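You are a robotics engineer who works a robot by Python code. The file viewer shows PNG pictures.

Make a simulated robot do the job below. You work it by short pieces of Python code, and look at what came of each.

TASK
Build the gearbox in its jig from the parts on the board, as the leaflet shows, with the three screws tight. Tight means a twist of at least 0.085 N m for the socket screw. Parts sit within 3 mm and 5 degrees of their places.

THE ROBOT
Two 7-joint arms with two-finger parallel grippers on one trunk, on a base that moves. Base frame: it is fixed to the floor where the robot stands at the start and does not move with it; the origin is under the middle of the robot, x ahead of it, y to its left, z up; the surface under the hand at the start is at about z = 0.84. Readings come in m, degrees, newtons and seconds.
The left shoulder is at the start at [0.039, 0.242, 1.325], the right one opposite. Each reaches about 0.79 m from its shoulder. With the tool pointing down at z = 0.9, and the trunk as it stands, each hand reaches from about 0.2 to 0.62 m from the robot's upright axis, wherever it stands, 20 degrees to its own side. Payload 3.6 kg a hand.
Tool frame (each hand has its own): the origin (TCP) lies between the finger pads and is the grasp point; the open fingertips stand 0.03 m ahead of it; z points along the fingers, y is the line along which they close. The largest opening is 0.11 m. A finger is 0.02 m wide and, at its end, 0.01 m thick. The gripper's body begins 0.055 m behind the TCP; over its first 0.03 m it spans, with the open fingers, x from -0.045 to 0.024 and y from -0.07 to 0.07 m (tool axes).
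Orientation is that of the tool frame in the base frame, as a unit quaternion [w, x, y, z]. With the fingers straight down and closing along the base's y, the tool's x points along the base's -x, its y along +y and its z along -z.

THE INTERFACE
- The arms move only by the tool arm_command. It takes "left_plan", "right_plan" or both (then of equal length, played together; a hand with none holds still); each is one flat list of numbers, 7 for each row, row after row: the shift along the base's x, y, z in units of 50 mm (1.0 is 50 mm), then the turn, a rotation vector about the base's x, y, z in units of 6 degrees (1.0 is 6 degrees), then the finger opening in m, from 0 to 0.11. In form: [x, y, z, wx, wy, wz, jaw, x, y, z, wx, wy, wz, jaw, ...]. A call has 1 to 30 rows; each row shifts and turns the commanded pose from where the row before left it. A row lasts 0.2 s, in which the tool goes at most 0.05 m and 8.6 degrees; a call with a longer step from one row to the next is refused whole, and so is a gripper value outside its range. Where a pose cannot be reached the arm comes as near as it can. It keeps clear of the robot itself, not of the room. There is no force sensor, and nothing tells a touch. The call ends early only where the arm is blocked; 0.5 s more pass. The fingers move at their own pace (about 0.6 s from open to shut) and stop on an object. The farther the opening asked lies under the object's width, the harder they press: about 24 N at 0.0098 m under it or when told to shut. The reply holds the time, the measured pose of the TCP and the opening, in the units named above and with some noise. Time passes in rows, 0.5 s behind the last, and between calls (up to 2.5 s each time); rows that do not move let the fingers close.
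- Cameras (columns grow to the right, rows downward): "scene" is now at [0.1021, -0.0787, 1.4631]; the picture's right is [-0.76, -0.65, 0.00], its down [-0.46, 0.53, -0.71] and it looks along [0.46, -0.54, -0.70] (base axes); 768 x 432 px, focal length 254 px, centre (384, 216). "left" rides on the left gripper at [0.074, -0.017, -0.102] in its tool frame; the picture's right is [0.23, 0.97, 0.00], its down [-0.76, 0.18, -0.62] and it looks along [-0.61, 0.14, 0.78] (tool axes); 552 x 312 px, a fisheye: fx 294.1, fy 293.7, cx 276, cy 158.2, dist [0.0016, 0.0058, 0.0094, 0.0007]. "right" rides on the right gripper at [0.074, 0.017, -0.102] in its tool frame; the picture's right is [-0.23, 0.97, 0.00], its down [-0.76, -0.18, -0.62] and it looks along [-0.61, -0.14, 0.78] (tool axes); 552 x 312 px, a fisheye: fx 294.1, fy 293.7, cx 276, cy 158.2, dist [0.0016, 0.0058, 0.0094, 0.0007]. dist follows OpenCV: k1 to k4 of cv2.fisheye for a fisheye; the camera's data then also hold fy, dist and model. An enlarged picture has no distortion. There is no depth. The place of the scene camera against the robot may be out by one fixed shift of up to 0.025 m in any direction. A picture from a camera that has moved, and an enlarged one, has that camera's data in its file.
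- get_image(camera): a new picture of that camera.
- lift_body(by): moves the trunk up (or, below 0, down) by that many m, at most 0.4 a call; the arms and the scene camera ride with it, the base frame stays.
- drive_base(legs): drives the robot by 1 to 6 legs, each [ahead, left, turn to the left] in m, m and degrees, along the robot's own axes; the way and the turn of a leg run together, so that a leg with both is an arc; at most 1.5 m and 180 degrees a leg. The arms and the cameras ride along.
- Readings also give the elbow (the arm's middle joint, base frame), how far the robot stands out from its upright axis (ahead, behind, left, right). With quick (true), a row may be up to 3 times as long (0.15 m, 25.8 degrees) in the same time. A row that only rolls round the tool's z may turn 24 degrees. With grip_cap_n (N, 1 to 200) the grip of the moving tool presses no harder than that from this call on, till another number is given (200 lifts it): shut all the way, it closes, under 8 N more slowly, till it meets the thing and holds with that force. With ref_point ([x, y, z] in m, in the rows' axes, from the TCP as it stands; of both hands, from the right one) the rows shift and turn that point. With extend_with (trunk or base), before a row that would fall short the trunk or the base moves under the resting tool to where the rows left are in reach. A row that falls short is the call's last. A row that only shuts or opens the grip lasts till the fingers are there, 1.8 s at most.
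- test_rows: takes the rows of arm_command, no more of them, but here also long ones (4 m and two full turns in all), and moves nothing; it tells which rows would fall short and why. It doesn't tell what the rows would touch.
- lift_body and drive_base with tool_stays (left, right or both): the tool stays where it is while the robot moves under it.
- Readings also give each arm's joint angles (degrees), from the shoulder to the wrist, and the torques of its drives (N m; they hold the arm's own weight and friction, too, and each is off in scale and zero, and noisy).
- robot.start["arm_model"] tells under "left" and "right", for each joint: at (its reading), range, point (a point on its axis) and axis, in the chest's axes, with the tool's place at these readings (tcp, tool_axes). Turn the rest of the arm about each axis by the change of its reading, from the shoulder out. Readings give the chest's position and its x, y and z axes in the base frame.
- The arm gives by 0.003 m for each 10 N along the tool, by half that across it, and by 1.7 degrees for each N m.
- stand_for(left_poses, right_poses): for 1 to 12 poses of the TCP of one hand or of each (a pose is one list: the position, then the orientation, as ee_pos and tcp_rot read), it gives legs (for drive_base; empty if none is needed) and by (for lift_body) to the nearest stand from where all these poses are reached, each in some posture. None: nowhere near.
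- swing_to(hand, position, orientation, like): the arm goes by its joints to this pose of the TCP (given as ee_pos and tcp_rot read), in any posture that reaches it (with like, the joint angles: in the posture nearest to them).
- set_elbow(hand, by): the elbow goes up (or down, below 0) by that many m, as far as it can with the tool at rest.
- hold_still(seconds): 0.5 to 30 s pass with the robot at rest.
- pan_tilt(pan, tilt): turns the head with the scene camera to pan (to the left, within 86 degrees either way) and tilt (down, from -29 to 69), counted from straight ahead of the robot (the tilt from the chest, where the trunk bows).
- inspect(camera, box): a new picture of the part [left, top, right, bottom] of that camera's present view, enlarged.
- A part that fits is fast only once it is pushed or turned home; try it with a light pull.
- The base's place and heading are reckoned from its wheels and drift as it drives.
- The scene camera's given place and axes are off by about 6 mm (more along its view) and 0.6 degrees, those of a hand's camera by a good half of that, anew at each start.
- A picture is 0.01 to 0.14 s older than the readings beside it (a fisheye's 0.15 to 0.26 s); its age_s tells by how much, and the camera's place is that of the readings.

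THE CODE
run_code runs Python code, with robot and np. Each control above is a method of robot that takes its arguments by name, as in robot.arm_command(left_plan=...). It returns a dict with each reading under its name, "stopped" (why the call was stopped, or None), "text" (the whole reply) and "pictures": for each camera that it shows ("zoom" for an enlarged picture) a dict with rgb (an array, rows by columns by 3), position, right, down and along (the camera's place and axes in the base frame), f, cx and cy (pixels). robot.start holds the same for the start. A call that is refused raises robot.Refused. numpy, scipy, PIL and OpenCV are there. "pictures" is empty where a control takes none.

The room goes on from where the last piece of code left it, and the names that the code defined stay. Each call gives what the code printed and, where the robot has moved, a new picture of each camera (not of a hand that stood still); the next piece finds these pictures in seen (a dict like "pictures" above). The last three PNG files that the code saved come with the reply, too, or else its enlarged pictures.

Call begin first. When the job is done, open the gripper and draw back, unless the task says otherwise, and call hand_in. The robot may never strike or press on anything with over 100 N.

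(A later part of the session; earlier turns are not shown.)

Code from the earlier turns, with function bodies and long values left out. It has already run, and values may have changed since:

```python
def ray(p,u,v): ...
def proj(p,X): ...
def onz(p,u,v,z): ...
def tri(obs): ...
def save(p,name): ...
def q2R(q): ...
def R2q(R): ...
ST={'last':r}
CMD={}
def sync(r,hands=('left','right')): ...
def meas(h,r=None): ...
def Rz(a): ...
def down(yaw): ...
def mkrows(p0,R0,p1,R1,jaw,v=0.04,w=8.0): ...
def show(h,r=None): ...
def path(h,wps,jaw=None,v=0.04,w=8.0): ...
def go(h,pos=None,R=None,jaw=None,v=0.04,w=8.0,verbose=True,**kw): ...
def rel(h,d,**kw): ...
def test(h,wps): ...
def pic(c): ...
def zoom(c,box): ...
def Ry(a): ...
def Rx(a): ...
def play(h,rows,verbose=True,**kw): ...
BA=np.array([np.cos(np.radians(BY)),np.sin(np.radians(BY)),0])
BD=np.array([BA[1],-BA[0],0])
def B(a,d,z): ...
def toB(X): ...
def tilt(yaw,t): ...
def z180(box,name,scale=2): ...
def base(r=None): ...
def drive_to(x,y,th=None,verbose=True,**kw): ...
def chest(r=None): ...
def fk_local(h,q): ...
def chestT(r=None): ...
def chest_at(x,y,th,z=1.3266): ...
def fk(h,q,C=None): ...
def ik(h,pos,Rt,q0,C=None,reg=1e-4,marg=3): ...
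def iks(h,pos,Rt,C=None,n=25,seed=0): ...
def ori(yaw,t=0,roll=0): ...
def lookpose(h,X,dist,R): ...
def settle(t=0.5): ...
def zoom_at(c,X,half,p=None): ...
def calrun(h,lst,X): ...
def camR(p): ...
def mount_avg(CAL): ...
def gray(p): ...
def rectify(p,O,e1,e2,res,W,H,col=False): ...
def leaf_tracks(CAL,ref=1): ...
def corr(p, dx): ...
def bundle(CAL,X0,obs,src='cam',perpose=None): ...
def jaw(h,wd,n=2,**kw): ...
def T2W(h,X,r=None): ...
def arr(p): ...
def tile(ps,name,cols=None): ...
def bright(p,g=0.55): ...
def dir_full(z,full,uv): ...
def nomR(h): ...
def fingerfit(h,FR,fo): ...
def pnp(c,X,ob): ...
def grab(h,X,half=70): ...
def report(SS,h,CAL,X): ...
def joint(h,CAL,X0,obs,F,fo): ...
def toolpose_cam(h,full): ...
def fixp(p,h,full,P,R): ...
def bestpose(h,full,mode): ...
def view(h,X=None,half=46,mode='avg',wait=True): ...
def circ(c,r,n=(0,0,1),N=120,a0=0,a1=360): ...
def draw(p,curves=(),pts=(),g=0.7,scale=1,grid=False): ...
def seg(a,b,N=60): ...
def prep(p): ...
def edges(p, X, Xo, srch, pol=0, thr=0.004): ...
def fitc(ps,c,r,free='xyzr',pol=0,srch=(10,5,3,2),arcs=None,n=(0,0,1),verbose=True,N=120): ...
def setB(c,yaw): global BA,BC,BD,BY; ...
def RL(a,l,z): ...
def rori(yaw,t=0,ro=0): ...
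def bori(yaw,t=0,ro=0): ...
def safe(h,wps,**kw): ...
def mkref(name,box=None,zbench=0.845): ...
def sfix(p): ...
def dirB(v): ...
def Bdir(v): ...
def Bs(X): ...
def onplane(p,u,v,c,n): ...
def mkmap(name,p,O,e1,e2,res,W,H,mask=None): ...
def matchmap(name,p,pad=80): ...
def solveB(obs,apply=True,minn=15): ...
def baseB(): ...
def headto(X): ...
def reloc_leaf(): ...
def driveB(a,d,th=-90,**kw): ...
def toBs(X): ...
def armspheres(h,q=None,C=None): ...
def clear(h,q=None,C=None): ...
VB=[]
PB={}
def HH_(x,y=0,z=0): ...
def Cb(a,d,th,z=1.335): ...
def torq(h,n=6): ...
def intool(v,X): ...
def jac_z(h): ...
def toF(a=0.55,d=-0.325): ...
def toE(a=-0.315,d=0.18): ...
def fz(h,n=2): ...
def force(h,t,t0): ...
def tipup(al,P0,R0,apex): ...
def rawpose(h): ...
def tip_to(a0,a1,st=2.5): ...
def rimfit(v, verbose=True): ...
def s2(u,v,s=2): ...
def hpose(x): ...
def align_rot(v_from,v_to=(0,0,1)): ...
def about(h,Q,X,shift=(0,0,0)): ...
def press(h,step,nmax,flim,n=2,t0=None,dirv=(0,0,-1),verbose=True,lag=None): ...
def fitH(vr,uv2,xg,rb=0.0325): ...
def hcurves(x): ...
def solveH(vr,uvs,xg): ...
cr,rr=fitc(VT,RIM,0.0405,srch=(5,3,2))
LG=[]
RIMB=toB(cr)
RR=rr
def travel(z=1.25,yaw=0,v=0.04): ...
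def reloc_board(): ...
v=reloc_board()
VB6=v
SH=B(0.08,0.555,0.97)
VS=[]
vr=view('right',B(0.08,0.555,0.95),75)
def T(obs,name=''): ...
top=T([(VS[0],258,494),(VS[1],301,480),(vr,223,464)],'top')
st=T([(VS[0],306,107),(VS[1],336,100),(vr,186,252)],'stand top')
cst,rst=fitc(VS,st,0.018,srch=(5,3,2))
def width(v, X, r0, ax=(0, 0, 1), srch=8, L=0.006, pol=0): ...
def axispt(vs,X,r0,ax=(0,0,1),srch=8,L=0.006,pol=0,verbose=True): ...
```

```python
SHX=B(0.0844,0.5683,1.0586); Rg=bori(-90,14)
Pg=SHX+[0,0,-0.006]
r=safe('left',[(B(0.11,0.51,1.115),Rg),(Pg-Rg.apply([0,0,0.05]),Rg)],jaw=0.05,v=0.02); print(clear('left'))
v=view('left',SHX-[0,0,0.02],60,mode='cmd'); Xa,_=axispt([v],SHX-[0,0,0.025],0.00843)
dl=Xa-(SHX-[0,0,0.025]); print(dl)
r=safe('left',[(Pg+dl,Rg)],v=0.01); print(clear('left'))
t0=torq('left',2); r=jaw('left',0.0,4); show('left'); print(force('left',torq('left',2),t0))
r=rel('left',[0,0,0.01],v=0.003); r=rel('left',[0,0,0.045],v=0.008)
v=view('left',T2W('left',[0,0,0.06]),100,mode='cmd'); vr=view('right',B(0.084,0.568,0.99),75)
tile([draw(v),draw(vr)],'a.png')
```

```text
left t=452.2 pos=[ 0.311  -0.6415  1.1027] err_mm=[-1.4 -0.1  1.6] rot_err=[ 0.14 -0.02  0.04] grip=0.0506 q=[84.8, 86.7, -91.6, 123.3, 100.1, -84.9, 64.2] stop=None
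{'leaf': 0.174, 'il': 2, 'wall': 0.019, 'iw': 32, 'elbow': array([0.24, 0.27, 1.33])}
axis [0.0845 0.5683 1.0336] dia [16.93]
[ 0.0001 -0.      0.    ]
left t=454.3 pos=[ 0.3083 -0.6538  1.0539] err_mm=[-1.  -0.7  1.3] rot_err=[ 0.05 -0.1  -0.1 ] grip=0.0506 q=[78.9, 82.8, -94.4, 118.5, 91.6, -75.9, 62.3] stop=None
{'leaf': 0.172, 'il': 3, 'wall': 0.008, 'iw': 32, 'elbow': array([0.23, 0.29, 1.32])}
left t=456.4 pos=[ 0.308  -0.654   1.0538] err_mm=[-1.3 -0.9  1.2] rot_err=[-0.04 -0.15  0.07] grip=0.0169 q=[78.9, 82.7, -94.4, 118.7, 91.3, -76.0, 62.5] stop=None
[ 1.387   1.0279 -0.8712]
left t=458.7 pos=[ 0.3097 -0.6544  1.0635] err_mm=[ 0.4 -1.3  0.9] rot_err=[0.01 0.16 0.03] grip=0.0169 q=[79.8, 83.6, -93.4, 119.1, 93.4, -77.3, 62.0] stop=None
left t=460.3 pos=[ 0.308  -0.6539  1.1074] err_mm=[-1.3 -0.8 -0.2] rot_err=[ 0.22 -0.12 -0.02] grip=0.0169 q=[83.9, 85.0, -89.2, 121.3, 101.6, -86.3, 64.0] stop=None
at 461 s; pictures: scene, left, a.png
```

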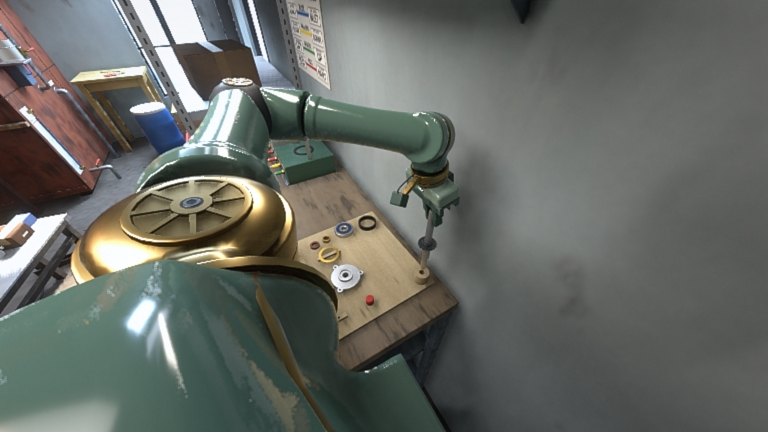

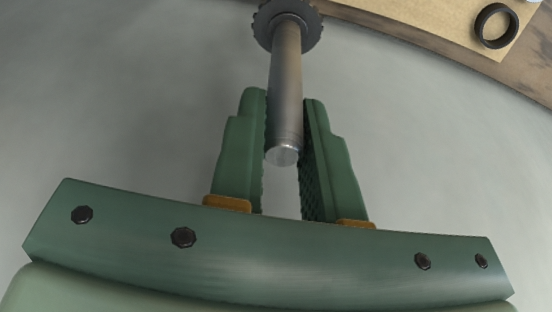

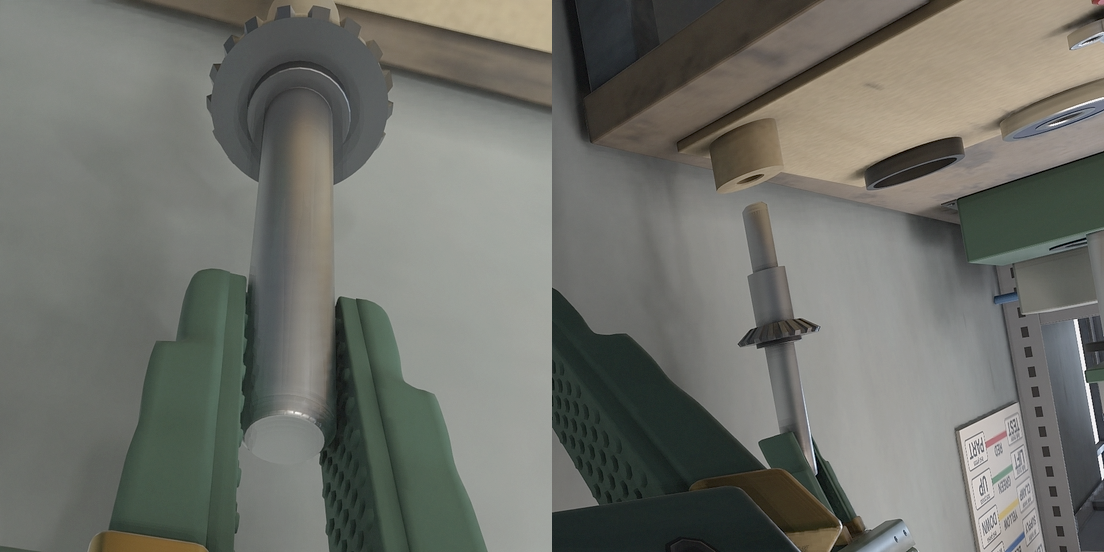

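```python
r=safe('left',[(B(0.16,0.46,1.13),None)],v=0.025)
r=robot.pan_tilt(pan=35,tilt=-20); ST['last']=r
for P_ in (RL(0.33,0.2,1.12),RL(0.02,0.56,1.34)):
    print(test('left',[(P_,None)])['text'])
```

```text
left t=462.9 pos=[ 0.4078 -0.5695  1.1295] err_mm=[-3.  -0.8 -0.5] rot_err=[ 0.16  0.12 -0.14] grip=0.0169 q=[91.6, 111.2, -93.7, 130.4, 107.8, -86.9, 46.0] stop=None
left hand would fall short: row 1 (row 1: joint 4 at its end (1 is at the shoulder); short by 0.126 m and 0.0 degrees; another posture of the arm reaches the last pose; with extend_with the robot looks for a place from which the rows are in reach)
left hand would fall short: row 1 (row 1: joint 2, 5 at its end (1 is at the shoulder); short by 0.048 m and 0.0 degrees; another posture of the arm reaches the last pose; with extend_with the robot looks for a place from which the rows are in reach)
at 465 s; pictures: scene, left
```

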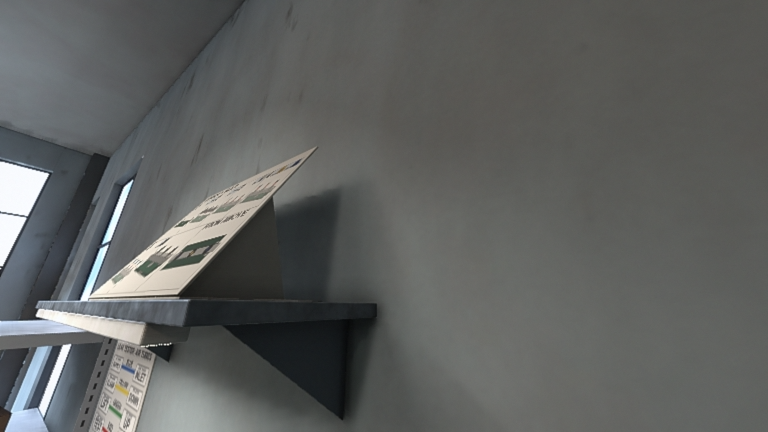

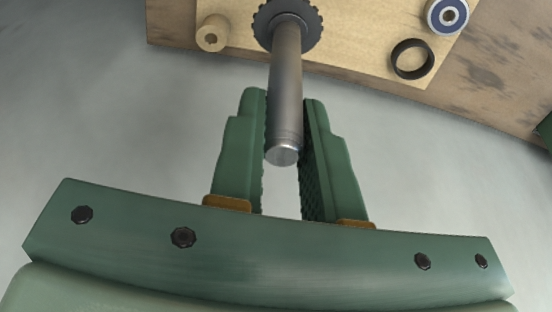

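```python
p=sfix(seen['scene'])
c1_=onplane(p,376,318,B(0,0.615,0),BD); print('back corner',toB(c1_))
print('front corner',toB(onplane(p,185,326,c1_,BA)),'bracket',toB(onplane(p,343,419,B(0,0.615,0),BD)))
print('lamp',toB(onplane(p,142,344,B(0.09,0,0),BA)))
z=zoom('scene',[80,140,340,300])
o=sfix(z)
q=np.float32([[110,470],[320,470],[700,30],[400,190]])
tile([bright(z,0.6)],'a.png')
```

```text
back corner [-0.0123  0.615   1.5918]
front corner [-0.0123  0.3755  1.593 ] bracket [0.0433 0.615  1.4588]
lamp [0.09   0.381  1.5736]
at 465 s; pictures: a.png
```

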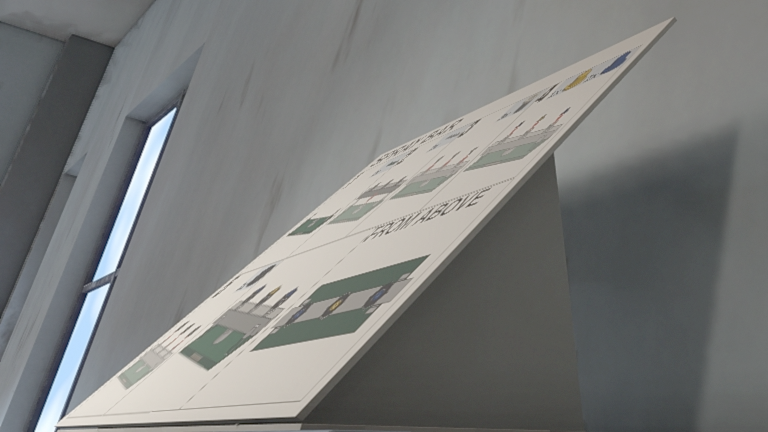

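```python
r=safe('left',[(RL(0.19,0.52,1.255),None)],v=0.025); print(clear('left'))
if r and driveB(-0.315,0.07):
    r=robot.lift_body(by=0.09); sync(r); print(toB(r['left_ee_pos']),r['stopped'],r['chest position'],toB(r['right_ee_pos']))
    if r['left_ee_pos'][2]>1.335: print(toF(0.50,-0.33))
```

```text
left t=466.3 pos=[ 0.4776 -0.4967  1.256 ] err_mm=[-0.9 -0.4  1. ] rot_err=[ 0.05 -0.09  0.05] grip=0.0169 q=[90.0, 128.0, -67.2, 127.7, 140.0, -111.5, 38.7] stop=None
{'leaf': 0.18, 'il': 2, 'wall': 0.206, 'iw': 32, 'elbow': array([0.19, 0.05, 1.36])}
[0.2065 0.2625 1.3445] None [0.0511, -0.074, 1.4298] [-0.3764  0.3934  1.1153]
reloc n 559 shift mm [0.9 5.1] yaw -0.34 med px 0.42
base in bench [  0.4501  -0.4396 -89.6953]
reloc n 540 shift mm [ 3.9 -3.5] yaw -0.08 med px 0.13
base in bench [  0.4931  -0.3247 -90.0124]
True
at 489 s; pictures: scene, right, left, 865_zoom.png, 870_zoom.png
```

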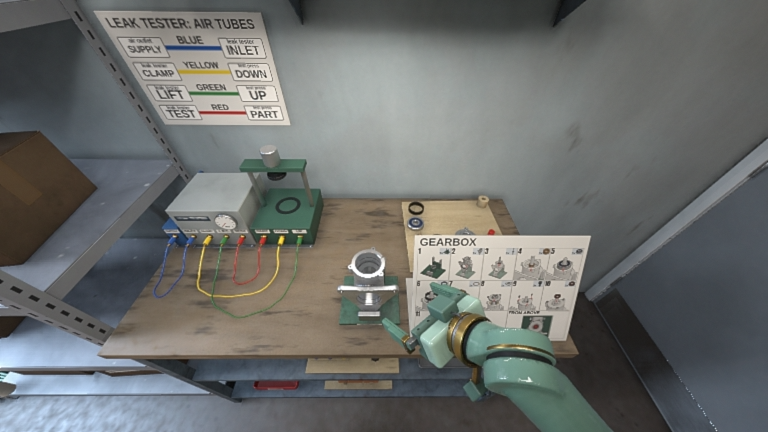

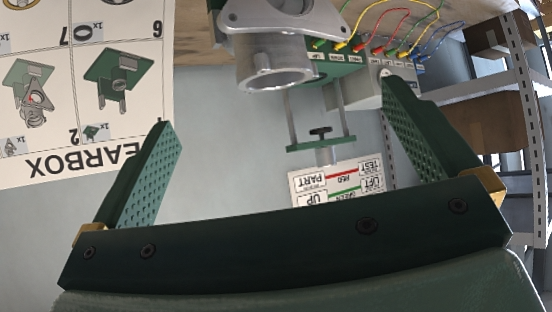

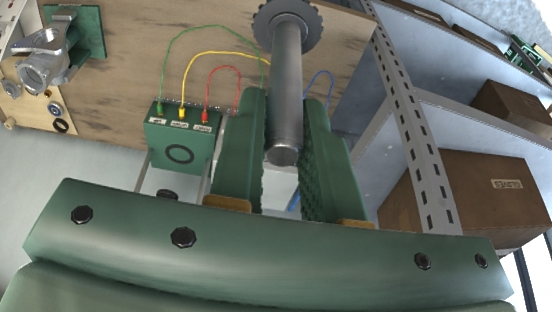

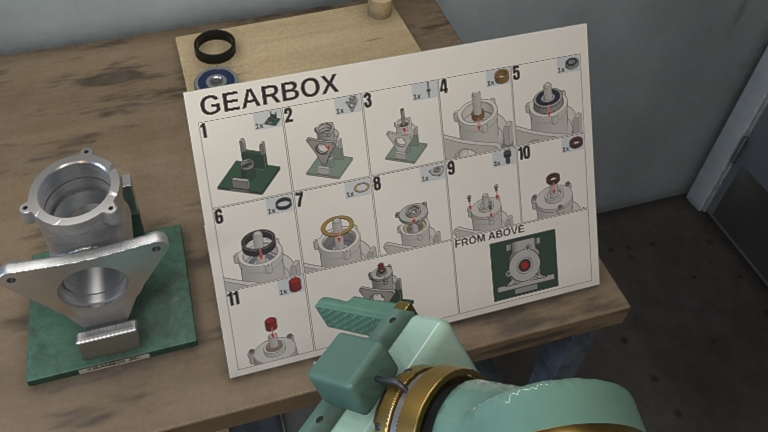

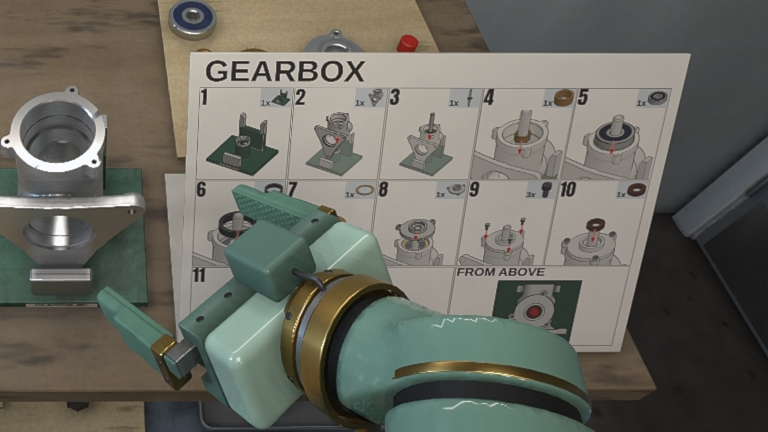

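```python
RIM=B(*RIMB); Rs_=bori(-145,14)
r=safe('left',[(B(0.80,0.02,1.30),bori(-110,14)),(B(0.62,0.13,1.27),Rs_),(np.r_[RIM[:2],1.256],Rs_)],v=0.03); print(clear('left'))
w_=lookpose('right',RIM+[0,0,0.035],0.29,bori(-55,52,0)); print(toB(w_[0]))
r=safe('right',[w_],v=0.02); print(clear('right'))
vr=view('right',RIM+[0,0,0.06],120); vl=view('left',RIM+[0,0,0.08],70,mode='cmd')
ax_=seg(RIM,RIM+[0,0,0.2])
tile([draw(vr,[circ(RIM,RR),ax_]),draw(vl,[circ(RIM,RR),ax_])],'a.png')
```

```text
left t=494.0 pos=[ 0.8631 -0.3753  1.2534] err_mm=[-2.6  1.7 -2.6] rot_err=[ 0.2  -0.22  0.02] grip=0.0169 q=[67.9, 17.7, -57.2, 94.8, 110.5, -127.2, 55.2] stop=None
{'leaf': 0.166, 'il': 35, 'wall': 0.398, 'iw': 34, 'elbow': array([ 0.81, -0.01,  1.33])}
[0.453  0.0271 1.1531]
right t=495.1 pos=[ 0.8125 -0.2341  1.1539] err_mm=[-0.  -0.7  0.8] rot_err=[ 0.18  0.06 -0.02] grip=0.1103 q=[0.6, 14.0, -36.3, 135.6, 31.4, -89.1, 35.0] stop=None
{'leaf': 0.113, 'il': 35, 'wall': 0.533, 'iw': 35, 'elbow': array([ 0.19, -0.27,  1.12])}
at 496 s; pictures: scene, right, left, a.png
```

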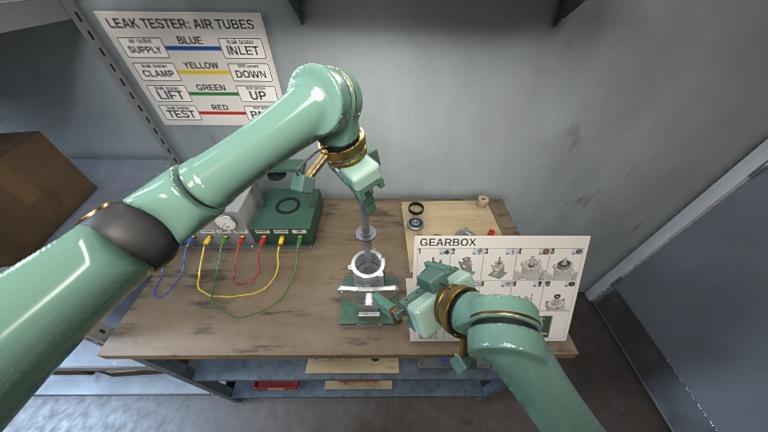

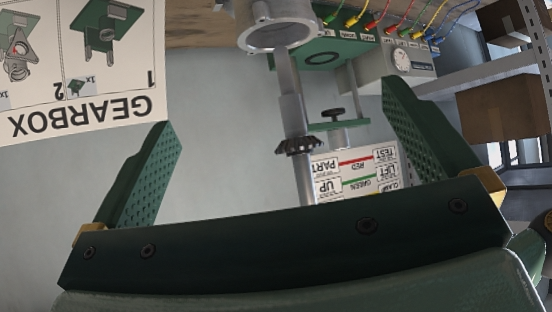

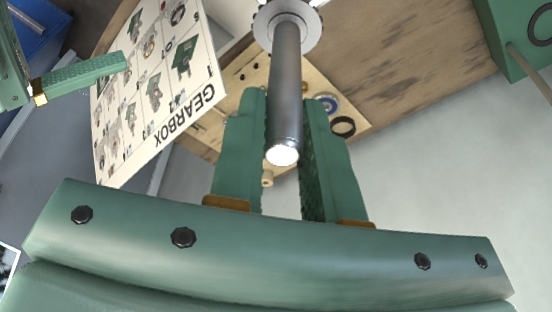

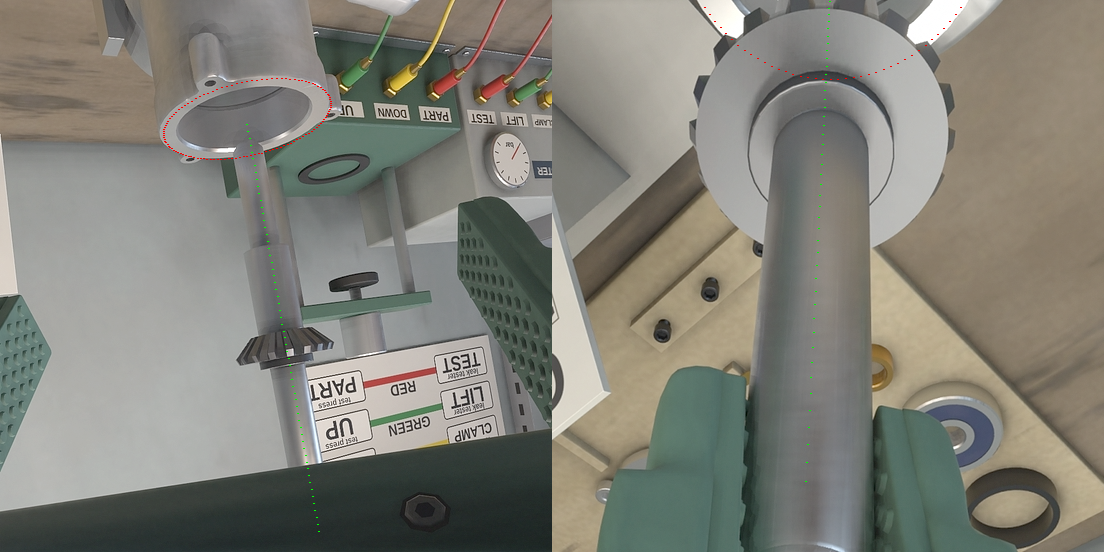

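```python
vs=view('right',[RIM,RIM+[0,0,0.045],RIM+[0,0,0.125]],50)
crr,_=fitc(vs[0],RIM,RR,free='xy',srch=(8,4,2)); print('rim (right cam)',toB(crr))
def wrep(v,X,r0,L=0.004,srch=8):
    s,o,r_=width(v,X,r0,srch=srch,L=L); s,o2,r_=width(v,X+s*o,r_,srch=3,L=L); print('z',round(X[2],3),'dir',np.round(dirB(s)[:2],2),'off',round((o+o2)*1000,2),'dia',round(r_*2000,2)); return s,o+o2
Wr=[wrep(vs[i],np.r_[crr[:2],z],r0) for i,z,r0 in ((1,1.065,0.0074),(1,1.09,0.0074),(1,1.112,0.010),(2,1.165,0.00843),(2,1.19,0.00843))]
Wl=[wrep(vl,np.r_[RIM[:2],z],0.00843,srch=10) for z in (1.17,1.19,1.21)]
cg,rg=fitc(vl,np.r_[RIM[:2],1.1535],0.0210,free='xyr',srch=(10,5,2),arcs=[[(-120,-20),(20,120)]]) 
tile([draw(vs[0],[circ(crr,RR)]),draw(vs[1],[seg(crr,crr+[0,0,0.1])]),draw(vs[2],[seg(crr,crr+[0,0,0.2])]),draw(vl,[circ(cg,rg)])],'a.png',2)
```

```text
circle [ 0.864  -0.3755  1.0397] dia mm 81.43 med px [0.63] n [92]
rim (right cam) [0.5412 0.1498 1.0398]
z 1.065 dir [-0.85  0.52] off 0.8 dia 13.92
z 1.09 dir [-0.85  0.53] off -0.24 dia 13.77
z 1.112 dir [-0.85  0.53] off -0.01 dia 22.05
z 1.165 dir [-0.85  0.53] off -0.32 dia 16.96
z 1.19 dir [-0.85  0.53] off -0.49 dia 16.99
z 1.17 dir [-0.73 -0.69] off 0.14 dia 16.92
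z 1.19 dir [-0.73 -0.68] off 0.1 dia 16.98
z 1.21 dir [-0.73 -0.68] off -0.33 dia 16.25
circle [ 0.8647 -0.3774  1.1535] dia mm 45.39 med px [0.11] n [64]
at 497 s; pictures: scene, a.png
```

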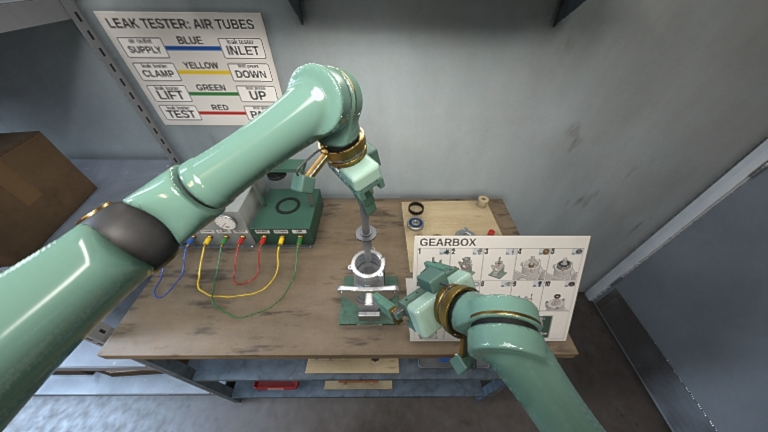

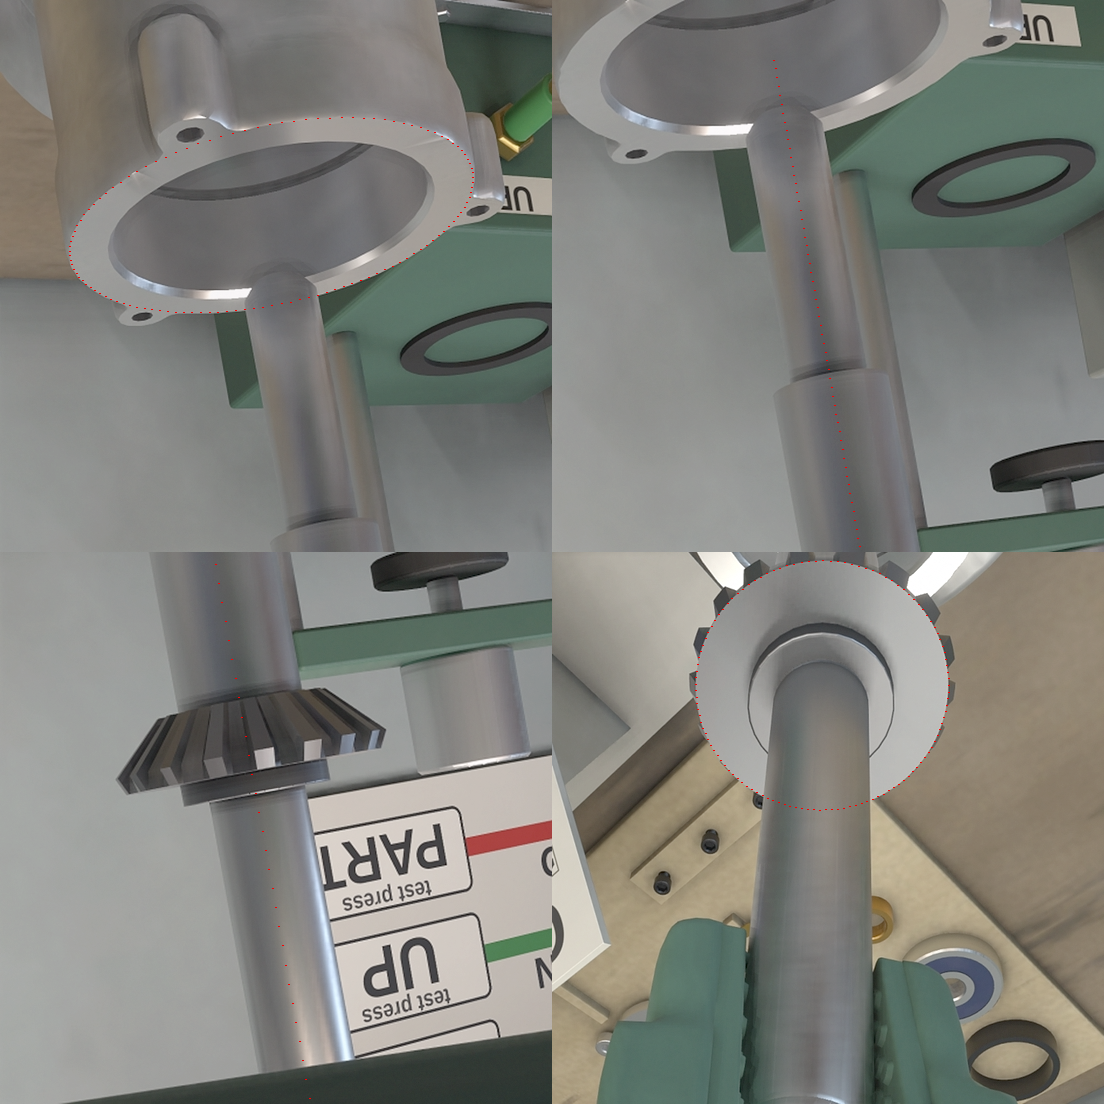

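```python
s_=Wr[0][0]; nz=np.array([0,0,1.])+s_*(-0.006)
tip=np.r_[CMD['left'][0][:2],1.055]
r=go('left',*about('left',align_rot(nz),tip,-s_*0.0003),verbose=False)
r=rel('left',[0,0,-0.117],v=0.012)
def check_shaft(zr,zl):
    vs=view('right',[RIM,RIM+[0,0,0.04]],50); crr,_=fitc(vs[0],RIM,RR,free='xy',srch=(8,4,2),verbose=False); print('rim (right cam)',toB(crr))
    Wr=[wrep(vs[1],np.r_[crr[:2],z],0.00843) for z in zr]
    vl=view('left',RIM+[0,0,0.01],90,mode='cmd'); crl,_=fitc(vl,RIM,RR,free='xy',srch=(10,5,2)); print('rim (left cam)',toB(crl))
    Wl=[wrep(vl,np.r_[crl[:2],z],0.00843,srch=10) for z in zl]
    return vs,vl,crr,crl,Wr,Wl
vs,vl,crr,crl,Wr,Wl=check_shaft((1.06,1.08,1.095),(1.05,1.07,1.09))
cg,_=fitc(vl,np.r_[crl[:2],1.0365],rg,free='xyz',srch=(10,5,2),arcs=[[(-120,-20),(20,120)]]); print('gear-rim',dirB(cg-crl)*1000)
tile([draw(vs[1],[seg(crr,crr+[0,0,0.1]),circ(crr,RR)]),draw(vl,[circ(crl,RR),circ(cg,rg)])],'a.png',2)
```

```text
left t=499.7 pos=[ 0.8636 -0.3771  1.1362] err_mm=[-1.2  0.2 -2.8] rot_err=[-0.   -0.02 -0.08] grip=0.0169 q=[52.8, 16.1, -56.1, 90.6, 89.5, -115.3, 40.3] stop=None
rim (right cam) [0.5411 0.1496 1.0398]
z 1.06 dir [-0.85  0.53] off 0.01 dia 16.96
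z 1.08 dir [-0.85  0.53] off -0.54 dia 15.88
z 1.095 dir [-0.85  0.53] off -0.3 dia 16.25
circle [ 0.865  -0.3765  1.0397] dia mm 81.43 med px [0.28] n [61]
rim (left cam) [0.5425 0.1505 1.0398]
z 1.05 dir [-0.73 -0.68] off -0.48 dia 16.92
z 1.07 dir [-0.73 -0.68] off -0.5 dia 16.95
z 1.09 dir [-0.73 -0.68] off -0.54 dia 16.86
circle [ 0.8643 -0.3775  1.0362] dia mm 45.39 med px [0.08] n [66]
gear-rim [-0.4591  1.156  -3.5245]
at 501 s; pictures: scene, left, a.png
```

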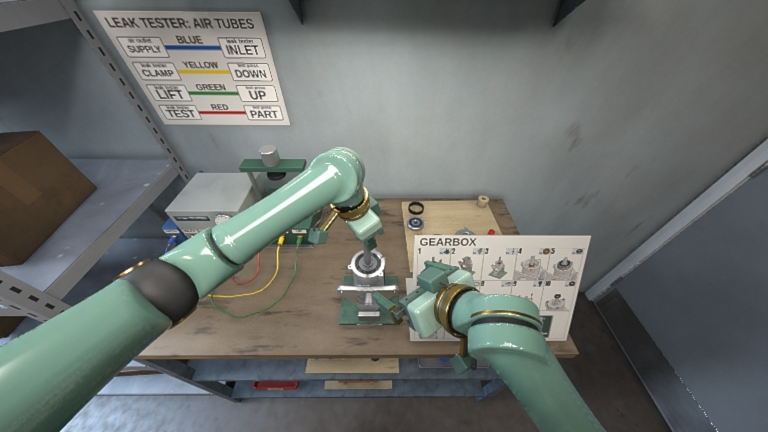

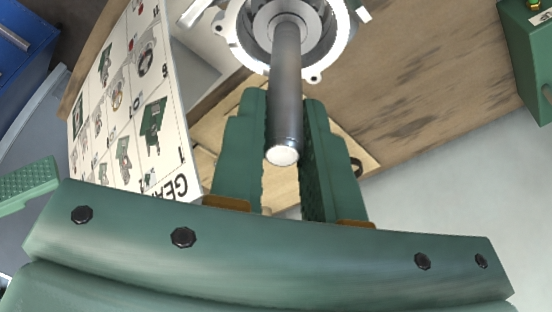

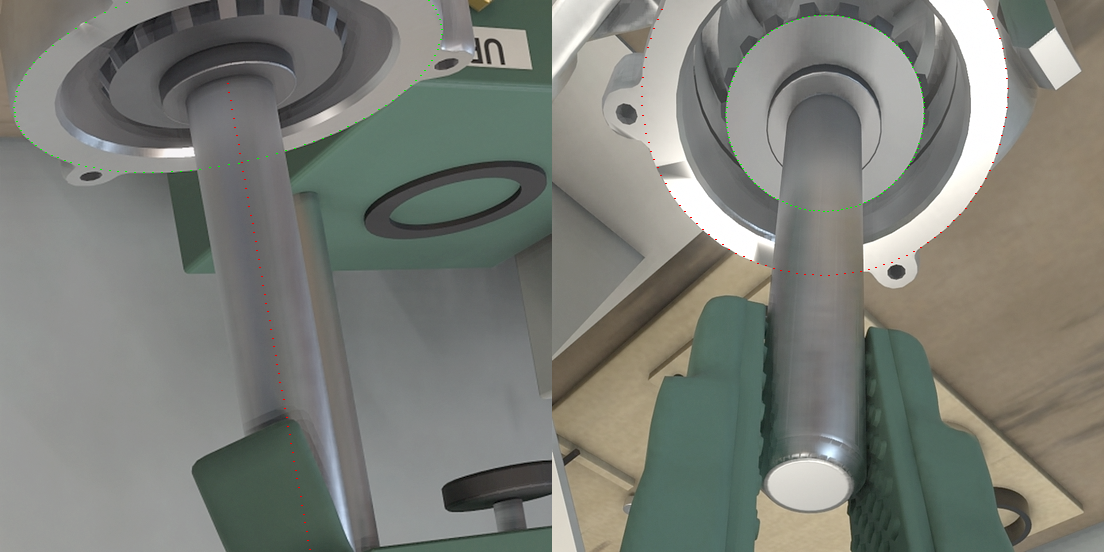

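```python
def lat_solve(ws):
    A=np.array([w[0][:2] for w in ws]); b=np.array([w[1] for w in ws]); return np.r_[np.linalg.lstsq(A,b,rcond=None)[0],0]
off=lat_solve([Wr[0],Wl[0]]); print(dirB(off)*1000)
rel('left',-off+[0,0,-0.004],verbose=False)
print(press('left',0.004,16,7))
vr=view('right',RIM+[0,0,0.02],60); tile([draw(vr)],'a.png')
```

```text
[0.256  0.4322 0.    ]
1.131 err [-1.1 -0.4 -0.3] F [ 0.1 -0.1 -0.4]
1.127 err [-0.3 -0.4 -1.3] F [0.5 0.2 0.3]
1.123 err [-0.2  0.3 -1.2] F [-1.6  2.9 -0.8]
1.119 err [-1.8  0.4 -0.3] F [-0.5  0.9 -0.9]
1.115 err [-1.  -0.1 -0.5] F [-0.6  2.2 -1.8]
1.111 err [-0.9  1.2 -1.7] F [-0.6  2.5 -1.1]
1.107 err [-1.4  0.8 -1.4] F [ 0.2  1.6 -0.6]
1.103 err [-1.   1.2 -1.7] F [-1.3  3.4 -1.6]
1.099 err [-1.7 -0.2 -0.7] F [ 0.3  1.7 -0.7]
1.095 err [-1.7  0.6 -0.8] F [ 1.3  0.7 -0.6]
1.091 err [-2.1  0.5 -0.2] F [ 0.2  2.1 -0.9]
1.087 err [-0.9 -0.6  0.1] F [ 0.3  1.8 -0.8]
1.083 err [-1.8 -0.  -0.4] F [-1.1  4.4  0.7]
1.079 err [-1.8 -0.   3.6] F [-0.2  3.1  9.2]
True
at 525 s; pictures: scene, left, a.png
```

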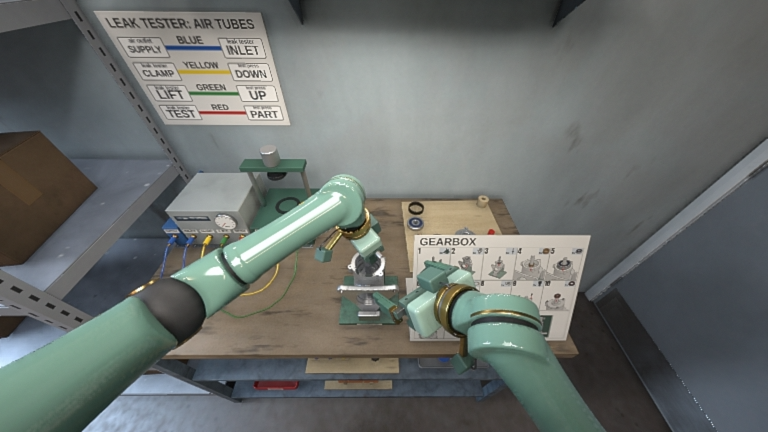

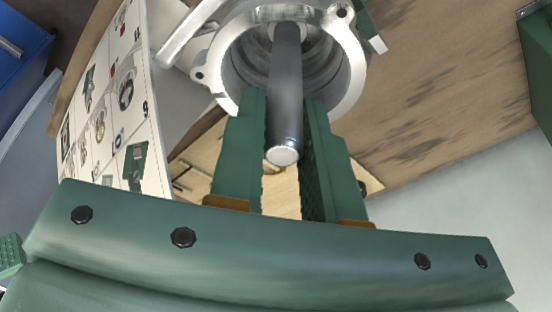

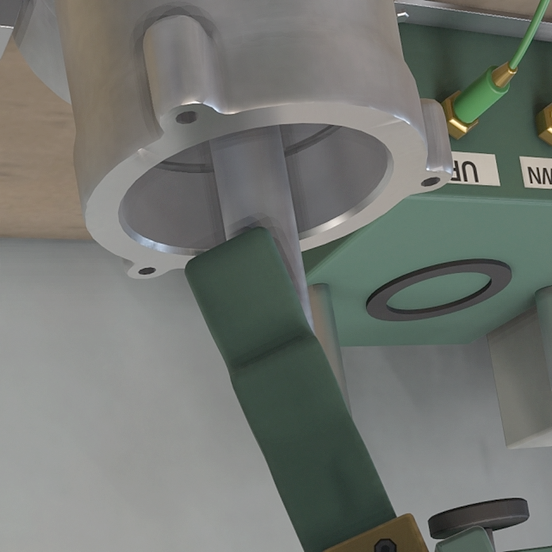

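```python
rel('left',[0,0,0.002],verbose=False); jaw('left',0.05,3); r=rel('left',[0,0,0.07],v=0.02)
TOP=np.r_[RIM[:2],1.089]
def shaft_top():
    vs=view('right',RIM+[0,0,0.022],55); crr,_=fitc(vs,B(*RIMB),RR,free='xy',srch=(8,4,2),verbose=False)
    vl=view('left',RIM+[0,0,0.02],90,mode='cmd'); crl,_=fitc(vl,B(*RIMB),RR,free='xy',srch=(10,5,2))
    a=wrep(vs,np.r_[crr[:2],1.075],0.00843,srch=14); b=wrep(vl,np.r_[crl[:2],1.075],0.00843,srch=14); off=lat_solve([a,b]); print('top offset',dirB(off)*1000)
    return vs,vl,crr,crl,off
vs,vl,crr,crl,off=shaft_top()
ct,rt=fitc(vl,np.r_[(crl+off)[:2],1.089],0.007,free='xyr',srch=(8,4,2))
tile([draw(vs,[circ(np.r_[(crr+off)[:2],1.089],0.007)]),draw(vl,[circ(crl,RR),circ(ct,rt)])],'a.png')
```

```text
left t=527.6 pos=[ 0.8643 -0.3778  1.1519] err_mm=[-0.4 -1.   0.9] rot_err=[0.12 0.11 0.13] grip=0.0501 q=[54.9, 16.7, -56.7, 91.2, 92.2, -116.3, 41.9] stop=None
circle [ 0.8655 -0.3748  1.0397] dia mm 81.43 med px [0.43] n [67]
z 1.075 dir [-0.85  0.53] off -0.17 dia 16.44
z 1.075 dir [-0.72 -0.7 ] off 0.1 dia 16.88
top offset [ 0.0659 -0.2079  0.    ]
circle [ 0.8656 -0.3745  1.089 ] dia mm 12.79 med px [0.37] n [112]
at 529 s; pictures: scene, left, a.png
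```

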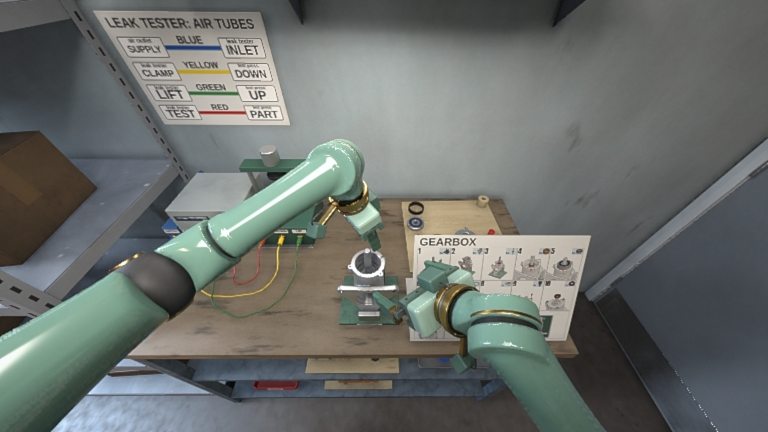

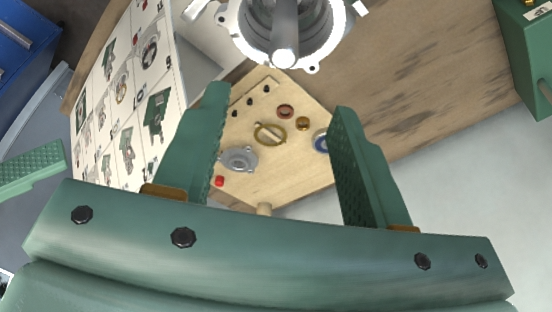

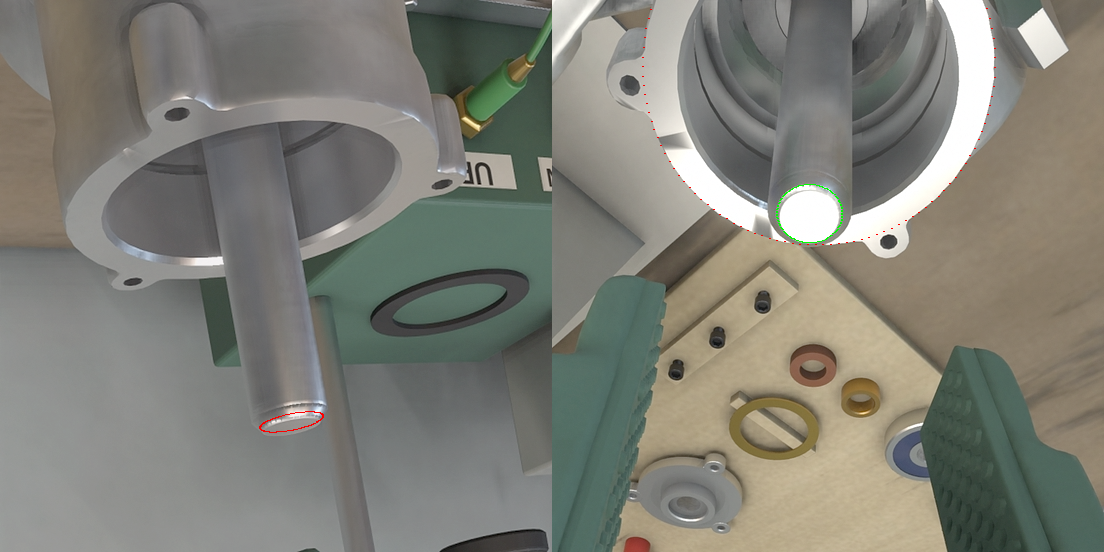

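```python
def trunk(z):
    dz=z-ST['last']['chest position'][2]
    if abs(dz)>0.008:
        r=robot.lift_body(by=float(dz)); sync(r)
        if r['stopped']: print('trunk',r['stopped'])
def toF(a=0.50,d=-0.33,zt=1.43):
    ok=driveB(-0.315,0.0) and driveB(-0.28,-0.158) and driveB(-0.10,-0.46) and driveB(a-0.05,-0.44)
    if not ok: print('drive stopped',baseB()); return False
    trunk(zt)
    r=robot.pan_tilt(pan=-15,tilt=40); ST['last']=r; settle(); reloc_leaf()
    ok=driveB(a,d); r=robot.pan_tilt(pan=0,tilt=45); ST['last']=r; settle(); reloc_leaf(); sync(ST['last']); return ok
def toE(a=-0.315,d=0.18,zt=1.32):
    b=baseB(); ok=driveB(b[0]-0.03,-0.45)
    if ok: trunk(zt); ok=driveB(-0.10,-0.46)
    if not ok: print('drive stopped',baseB()); return False
    headto(B(0.2,0.1,0.95)); settle(); reloc_leaf()
    ok=driveB(-0.28,-0.158) and driveB(-0.315,0.0) and driveB(a,d)
    headto(B(0.22,0.42,0.87)); sync(settle()); return ok
def leaveF():
    P=toB(CMD['left'][0])
    return safe('left',[(B(P[0],P[1],max(P[2],1.2)),None),(B(0.72,0.08,1.27),bori(-100)),(RL(0.17,0.50,1.34),rori(0))],verbose=False)
if leaveF() and toE():
    v=reloc_board()
    X=B(0.36,0.40,0.86); VP=[]
    for y,t,d in [(-90,-12,0.22),(-20,5,0.22)]:
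        w_=lookpose('left',X,d,bori(y,t)); print(toB(w_[0]))
        if safe('left',[w_]): print(clear('left')); VP.append(view('left',X,115))
    tile([draw(v) for v in VP],'a.png')
```

```text
reloc n 553 shift mm [5.2 5. ] yaw 0.27 med px 0.76
base in bench [ -0.1063  -0.4689 -90.3808]
reloc n 84 shift mm [-1.9 -4.3] yaw 0.18 med px 0.28
[0.3675 0.4114 0.9711]
left t=555.4 pos=[ 0.6293 -0.5825  0.9718] err_mm=[-0.9 -1.4  0.7] rot_err=[ 0.28 -0.06 -0.02] grip=0.0501 q=[23.3, 91.9, -57.1, 71.0, 122.8, -79.7, 0.4] stop=None
{'leaf': 0.134, 'il': 33, 'wall': 0.109, 'iw': 20, 'elbow': array([0.24, 0.24, 1.31])}
[0.3423 0.3856 0.9695]
left t=558.1 pos=[ 0.6131 -0.5496  0.9699] err_mm=[ 0.3 -0.1  0.4] rot_err=[-0.08  0.1   0.39] grip=0.0501 q=[15.2, 107.0, -68.3, 92.8, 117.7, -38.4, 63.8] stop=None
{'leaf': 0.124, 'il': 30, 'wall': 0.15, 'iw': 31, 'elbow': array([0.23, 0.22, 1.38])}
at 559 s; pictures: scene, right, left, a.png
```

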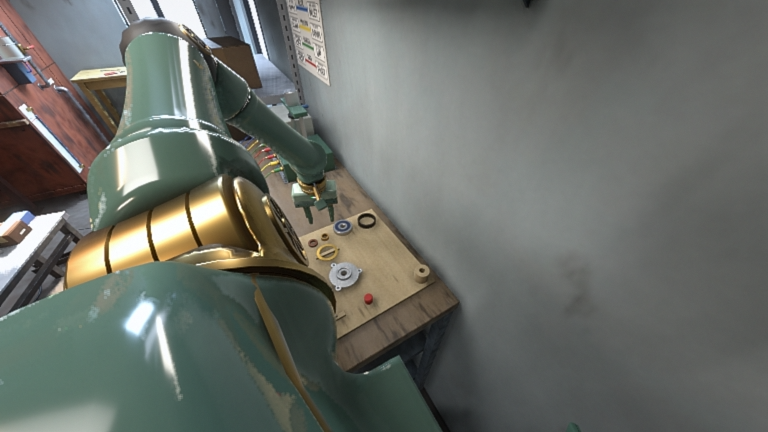

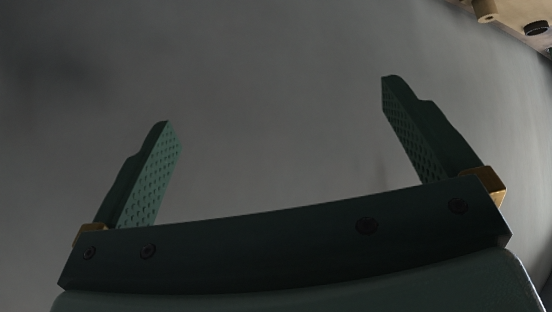

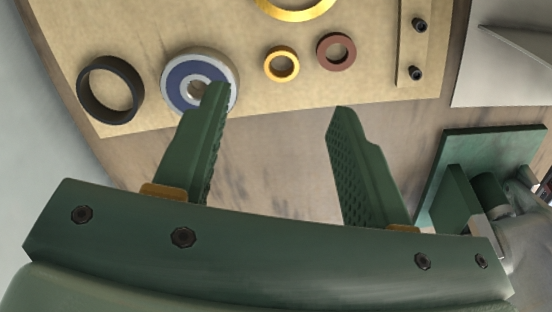

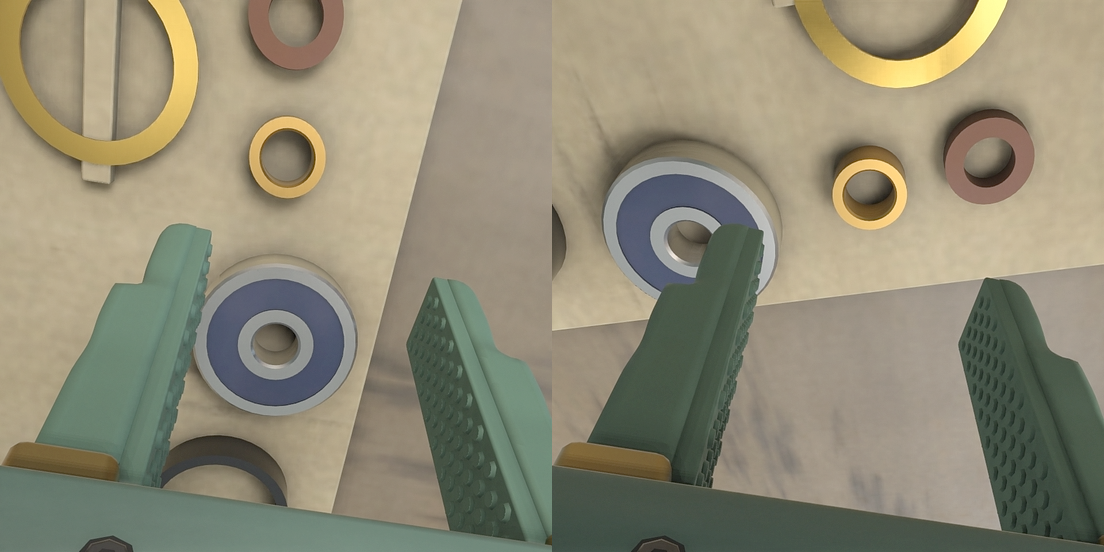

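```python
c=T([(VP[0],287,157),(VP[1],318,193)],'spacer'); csp,rsp=fitc(VP,c,0.013,srch=(5,3,2),pol=[-1,-1,0.5]); print(toB(csp)); fitc(VP,csp,0.0098,free='r',srch=(4,2),pol=[1,1,0]); fitc(VP,csp-[0,0,0.001],0.0088,free='zr',srch=(2,1.5))
fitc(VP[1],csp-[0,0,0.011],rsp,free='z',srch=(8,4,2),arcs=[[(100,220)]])
c=T([(VP[0],296,18),(VP[1],437,162)],'seal'); cse,rse=fitc(VP,c,0.015,srch=(5,3,2)); print(toB(cse)); fitc(VP,cse,0.0087,free='r',srch=(4,2))
c=T([(VP[0],276,345),(VP[1],136,237)],'bearing'); cbe,rbe=fitc(VP,c,0.0264,srch=(5,3,2),pol=1); print(toB(cbe)); _,rbo=fitc(VP,cbe,0.031,free='r',srch=(4,2)); fitc(VP,cbe,0.0098,free='r',srch=(3,2));fitc(VP,cbe,0.014,free='r',srch=(3,2),pol=-1)
c=T([(VB6,419,414),(VB[0],422,413)],'ring?')
tile([draw(v,[circ(csp,rsp),circ(cse,rse),circ(cbe,rbe),circ(cbe,rbo)]) for v in VP],'a.png')
```

```text
spacer [0.3589 0.3871 0.861 ] [0.3, 0.3]
circle [ 0.6283 -0.5553  0.8628] dia mm 25.72 med px [0.19, 1.04] n [120, 120]
[0.3589 0.3871 0.8628]
circle [ 0.6283 -0.5553  0.8628] dia mm 18.88 med px [0.17, 1.09] n [120, 119]
circle [ 0.6283 -0.5553  0.8625] dia mm 18.88 med px [0.13, 0.8] n [120, 90]
circle [ 0.6283 -0.5553  0.8521] dia mm 25.72 med px [0.68] n [40]
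seal [0.3534 0.3467 0.8592] [0.05, 0.05]
circle [ 0.6337 -0.515   0.8597] dia mm 29.45 med px [0.8, 0.1] n [56, 120]
[0.3534 0.3468 0.8597]
circle [ 0.6337 -0.515   0.8597] dia mm 16.98 med px [0.86, 0.1] n [61, 120]
bearing [0.3689 0.4558 0.8599] [0.18, 0.18]
circle [ 0.6197 -0.6212  0.8671] dia mm 52.22 med px [0.12, 0.29] n [120, 95]
[0.368  0.453  0.8671]
circle [ 0.6197 -0.6212  0.8671] dia mm 60.79 med px [0.26, 0.3] n [118, 93]
circle [ 0.6197 -0.6212  0.8671] dia mm 19.06 med px [0.13, 0.39] n [101, 74]
circle [ 0.6197 -0.6212  0.8671] dia mm 28.68 med px [0.1, 0.27] n [120, 80]
ring? [0.3881 0.5758 0.7679] [1.25, 1.25]
at 559 s; pictures: a.png
```

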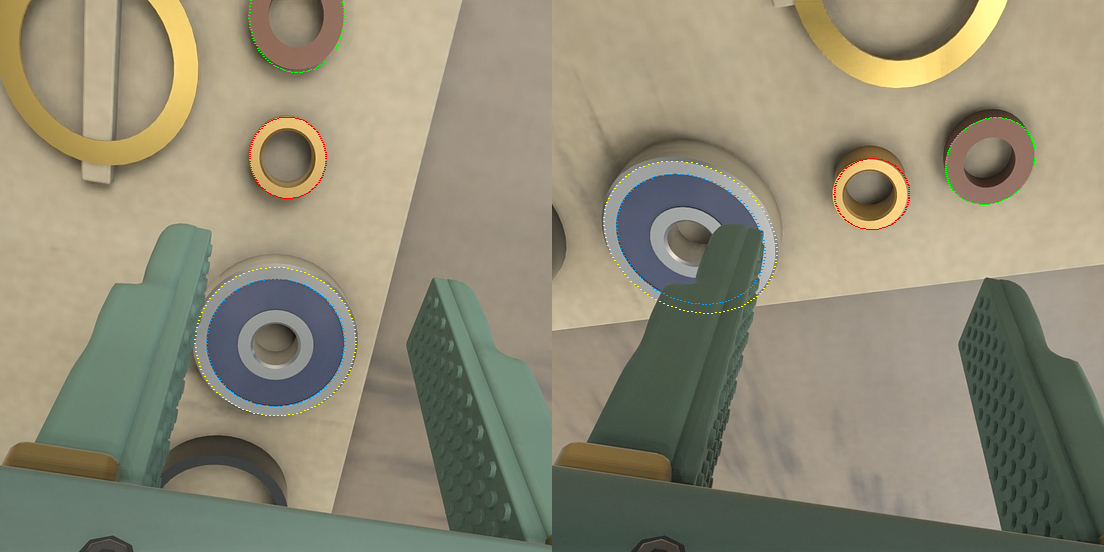

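```python
PB['spacer']=np.r_[toB(csp)[:2],0.862]; PB['seal']=np.r_[toB(cse)[:2],0.8585]; PB['bearing']=np.r_[toB(cbe)[:2],0.867]
def hover_fit(X,r,yaw,opening,dz=0.06,half=60,pol=0,srch=(12,6,3,2),t=0,arcs=None):
    R=bori(yaw,t); ok=safe('left',[(np.r_[X[:2],max(CMD['left'][0][2],X[2]+dz+0.01)],R),(np.r_[X[:2],X[2]+dz+0.01],R),(X+[0,0,dz],R)],jaw=opening,verbose=False)
    if not ok: return None
    v=view('left',X,half,mode='cmd'); c,_=fitc(v,X,r,free='xy',pol=pol,srch=srch,arcs=arcs); c2,_=fitc(v,c,r,free='xyz',pol=pol,srch=(3,2),verbose=False,arcs=arcs)
    print('shift',np.round(dirB(c-X)*1000,1),'free-z',np.round(dirB(c2-c)*1000,1),clear('left'))
    return c,c2,v
def grip_at(P,cap=200,n=4,opening=None):
    go('left',np.array(P)+[0,0,0.006],v=0.015,verbose=False,jaw=opening); go('left',P,v=0.003)
    jaw('left',0.0,n,grip_cap_n=cap); print('grip',ST['last']['left_grip_width'])
c,c2,v=hover_fit(B(*PB['spacer']),0.01286,-90,0.038,pol=[-1,-1,0.5])
grip_at(np.r_[c[:2],0.882])
rel('left',[0,0,0.05],v=0.015)
v2=view('left',T2W('left',[0,0,0.02]),50,mode='cmd')
ch,_=fitc(v2,T2W('left',[0,0,0.02]),0.01286,free='xyz',pol=[-1,-1,0.5]); print('in tool',intool(v2,ch))
tile([draw(v,[circ(c,0.01286)]),draw(v2,[circ(ch,0.01286)])],'a.png')
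```

```text
circle [ 0.629  -0.5546  0.862 ] dia mm 25.72 med px [0.63] n [57]
shift [ 0.5 -0.8  0. ] free-z [ 0.5  1.9 -3.5] {'leaf': 0.1, 'il': 33, 'wall': 0.172, 'iw': 32, 'elbow': array([0.24, 0.23, 1.32])}
left t=563.5 pos=[ 0.6281 -0.5538  0.8839] err_mm=[-0.9  0.8  1.9] rot_err=[ 0.05 -0.25 -0.03] grip=0.0376 q=[25.5, 89.9, -79.0, 71.3, 126.8, -43.8, -19.6] stop=None
grip 0.0245
left t=565.8 pos=[ 0.6286 -0.5541  0.9318] err_mm=[-0.4  0.5 -0.2] rot_err=[ 0.14 -0.18 -0.03] grip=0.0245 q=[26.5, 97.4, -76.7, 78.9, 126.4, -47.5, -15.9] stop=None
circle [ 0.6286 -0.5558  0.9105] dia mm 25.72 med px [0.15] n [58]
in tool [-0.0012 -0.0001  0.0215]
at 566 s; pictures: scene, left, a.png
```

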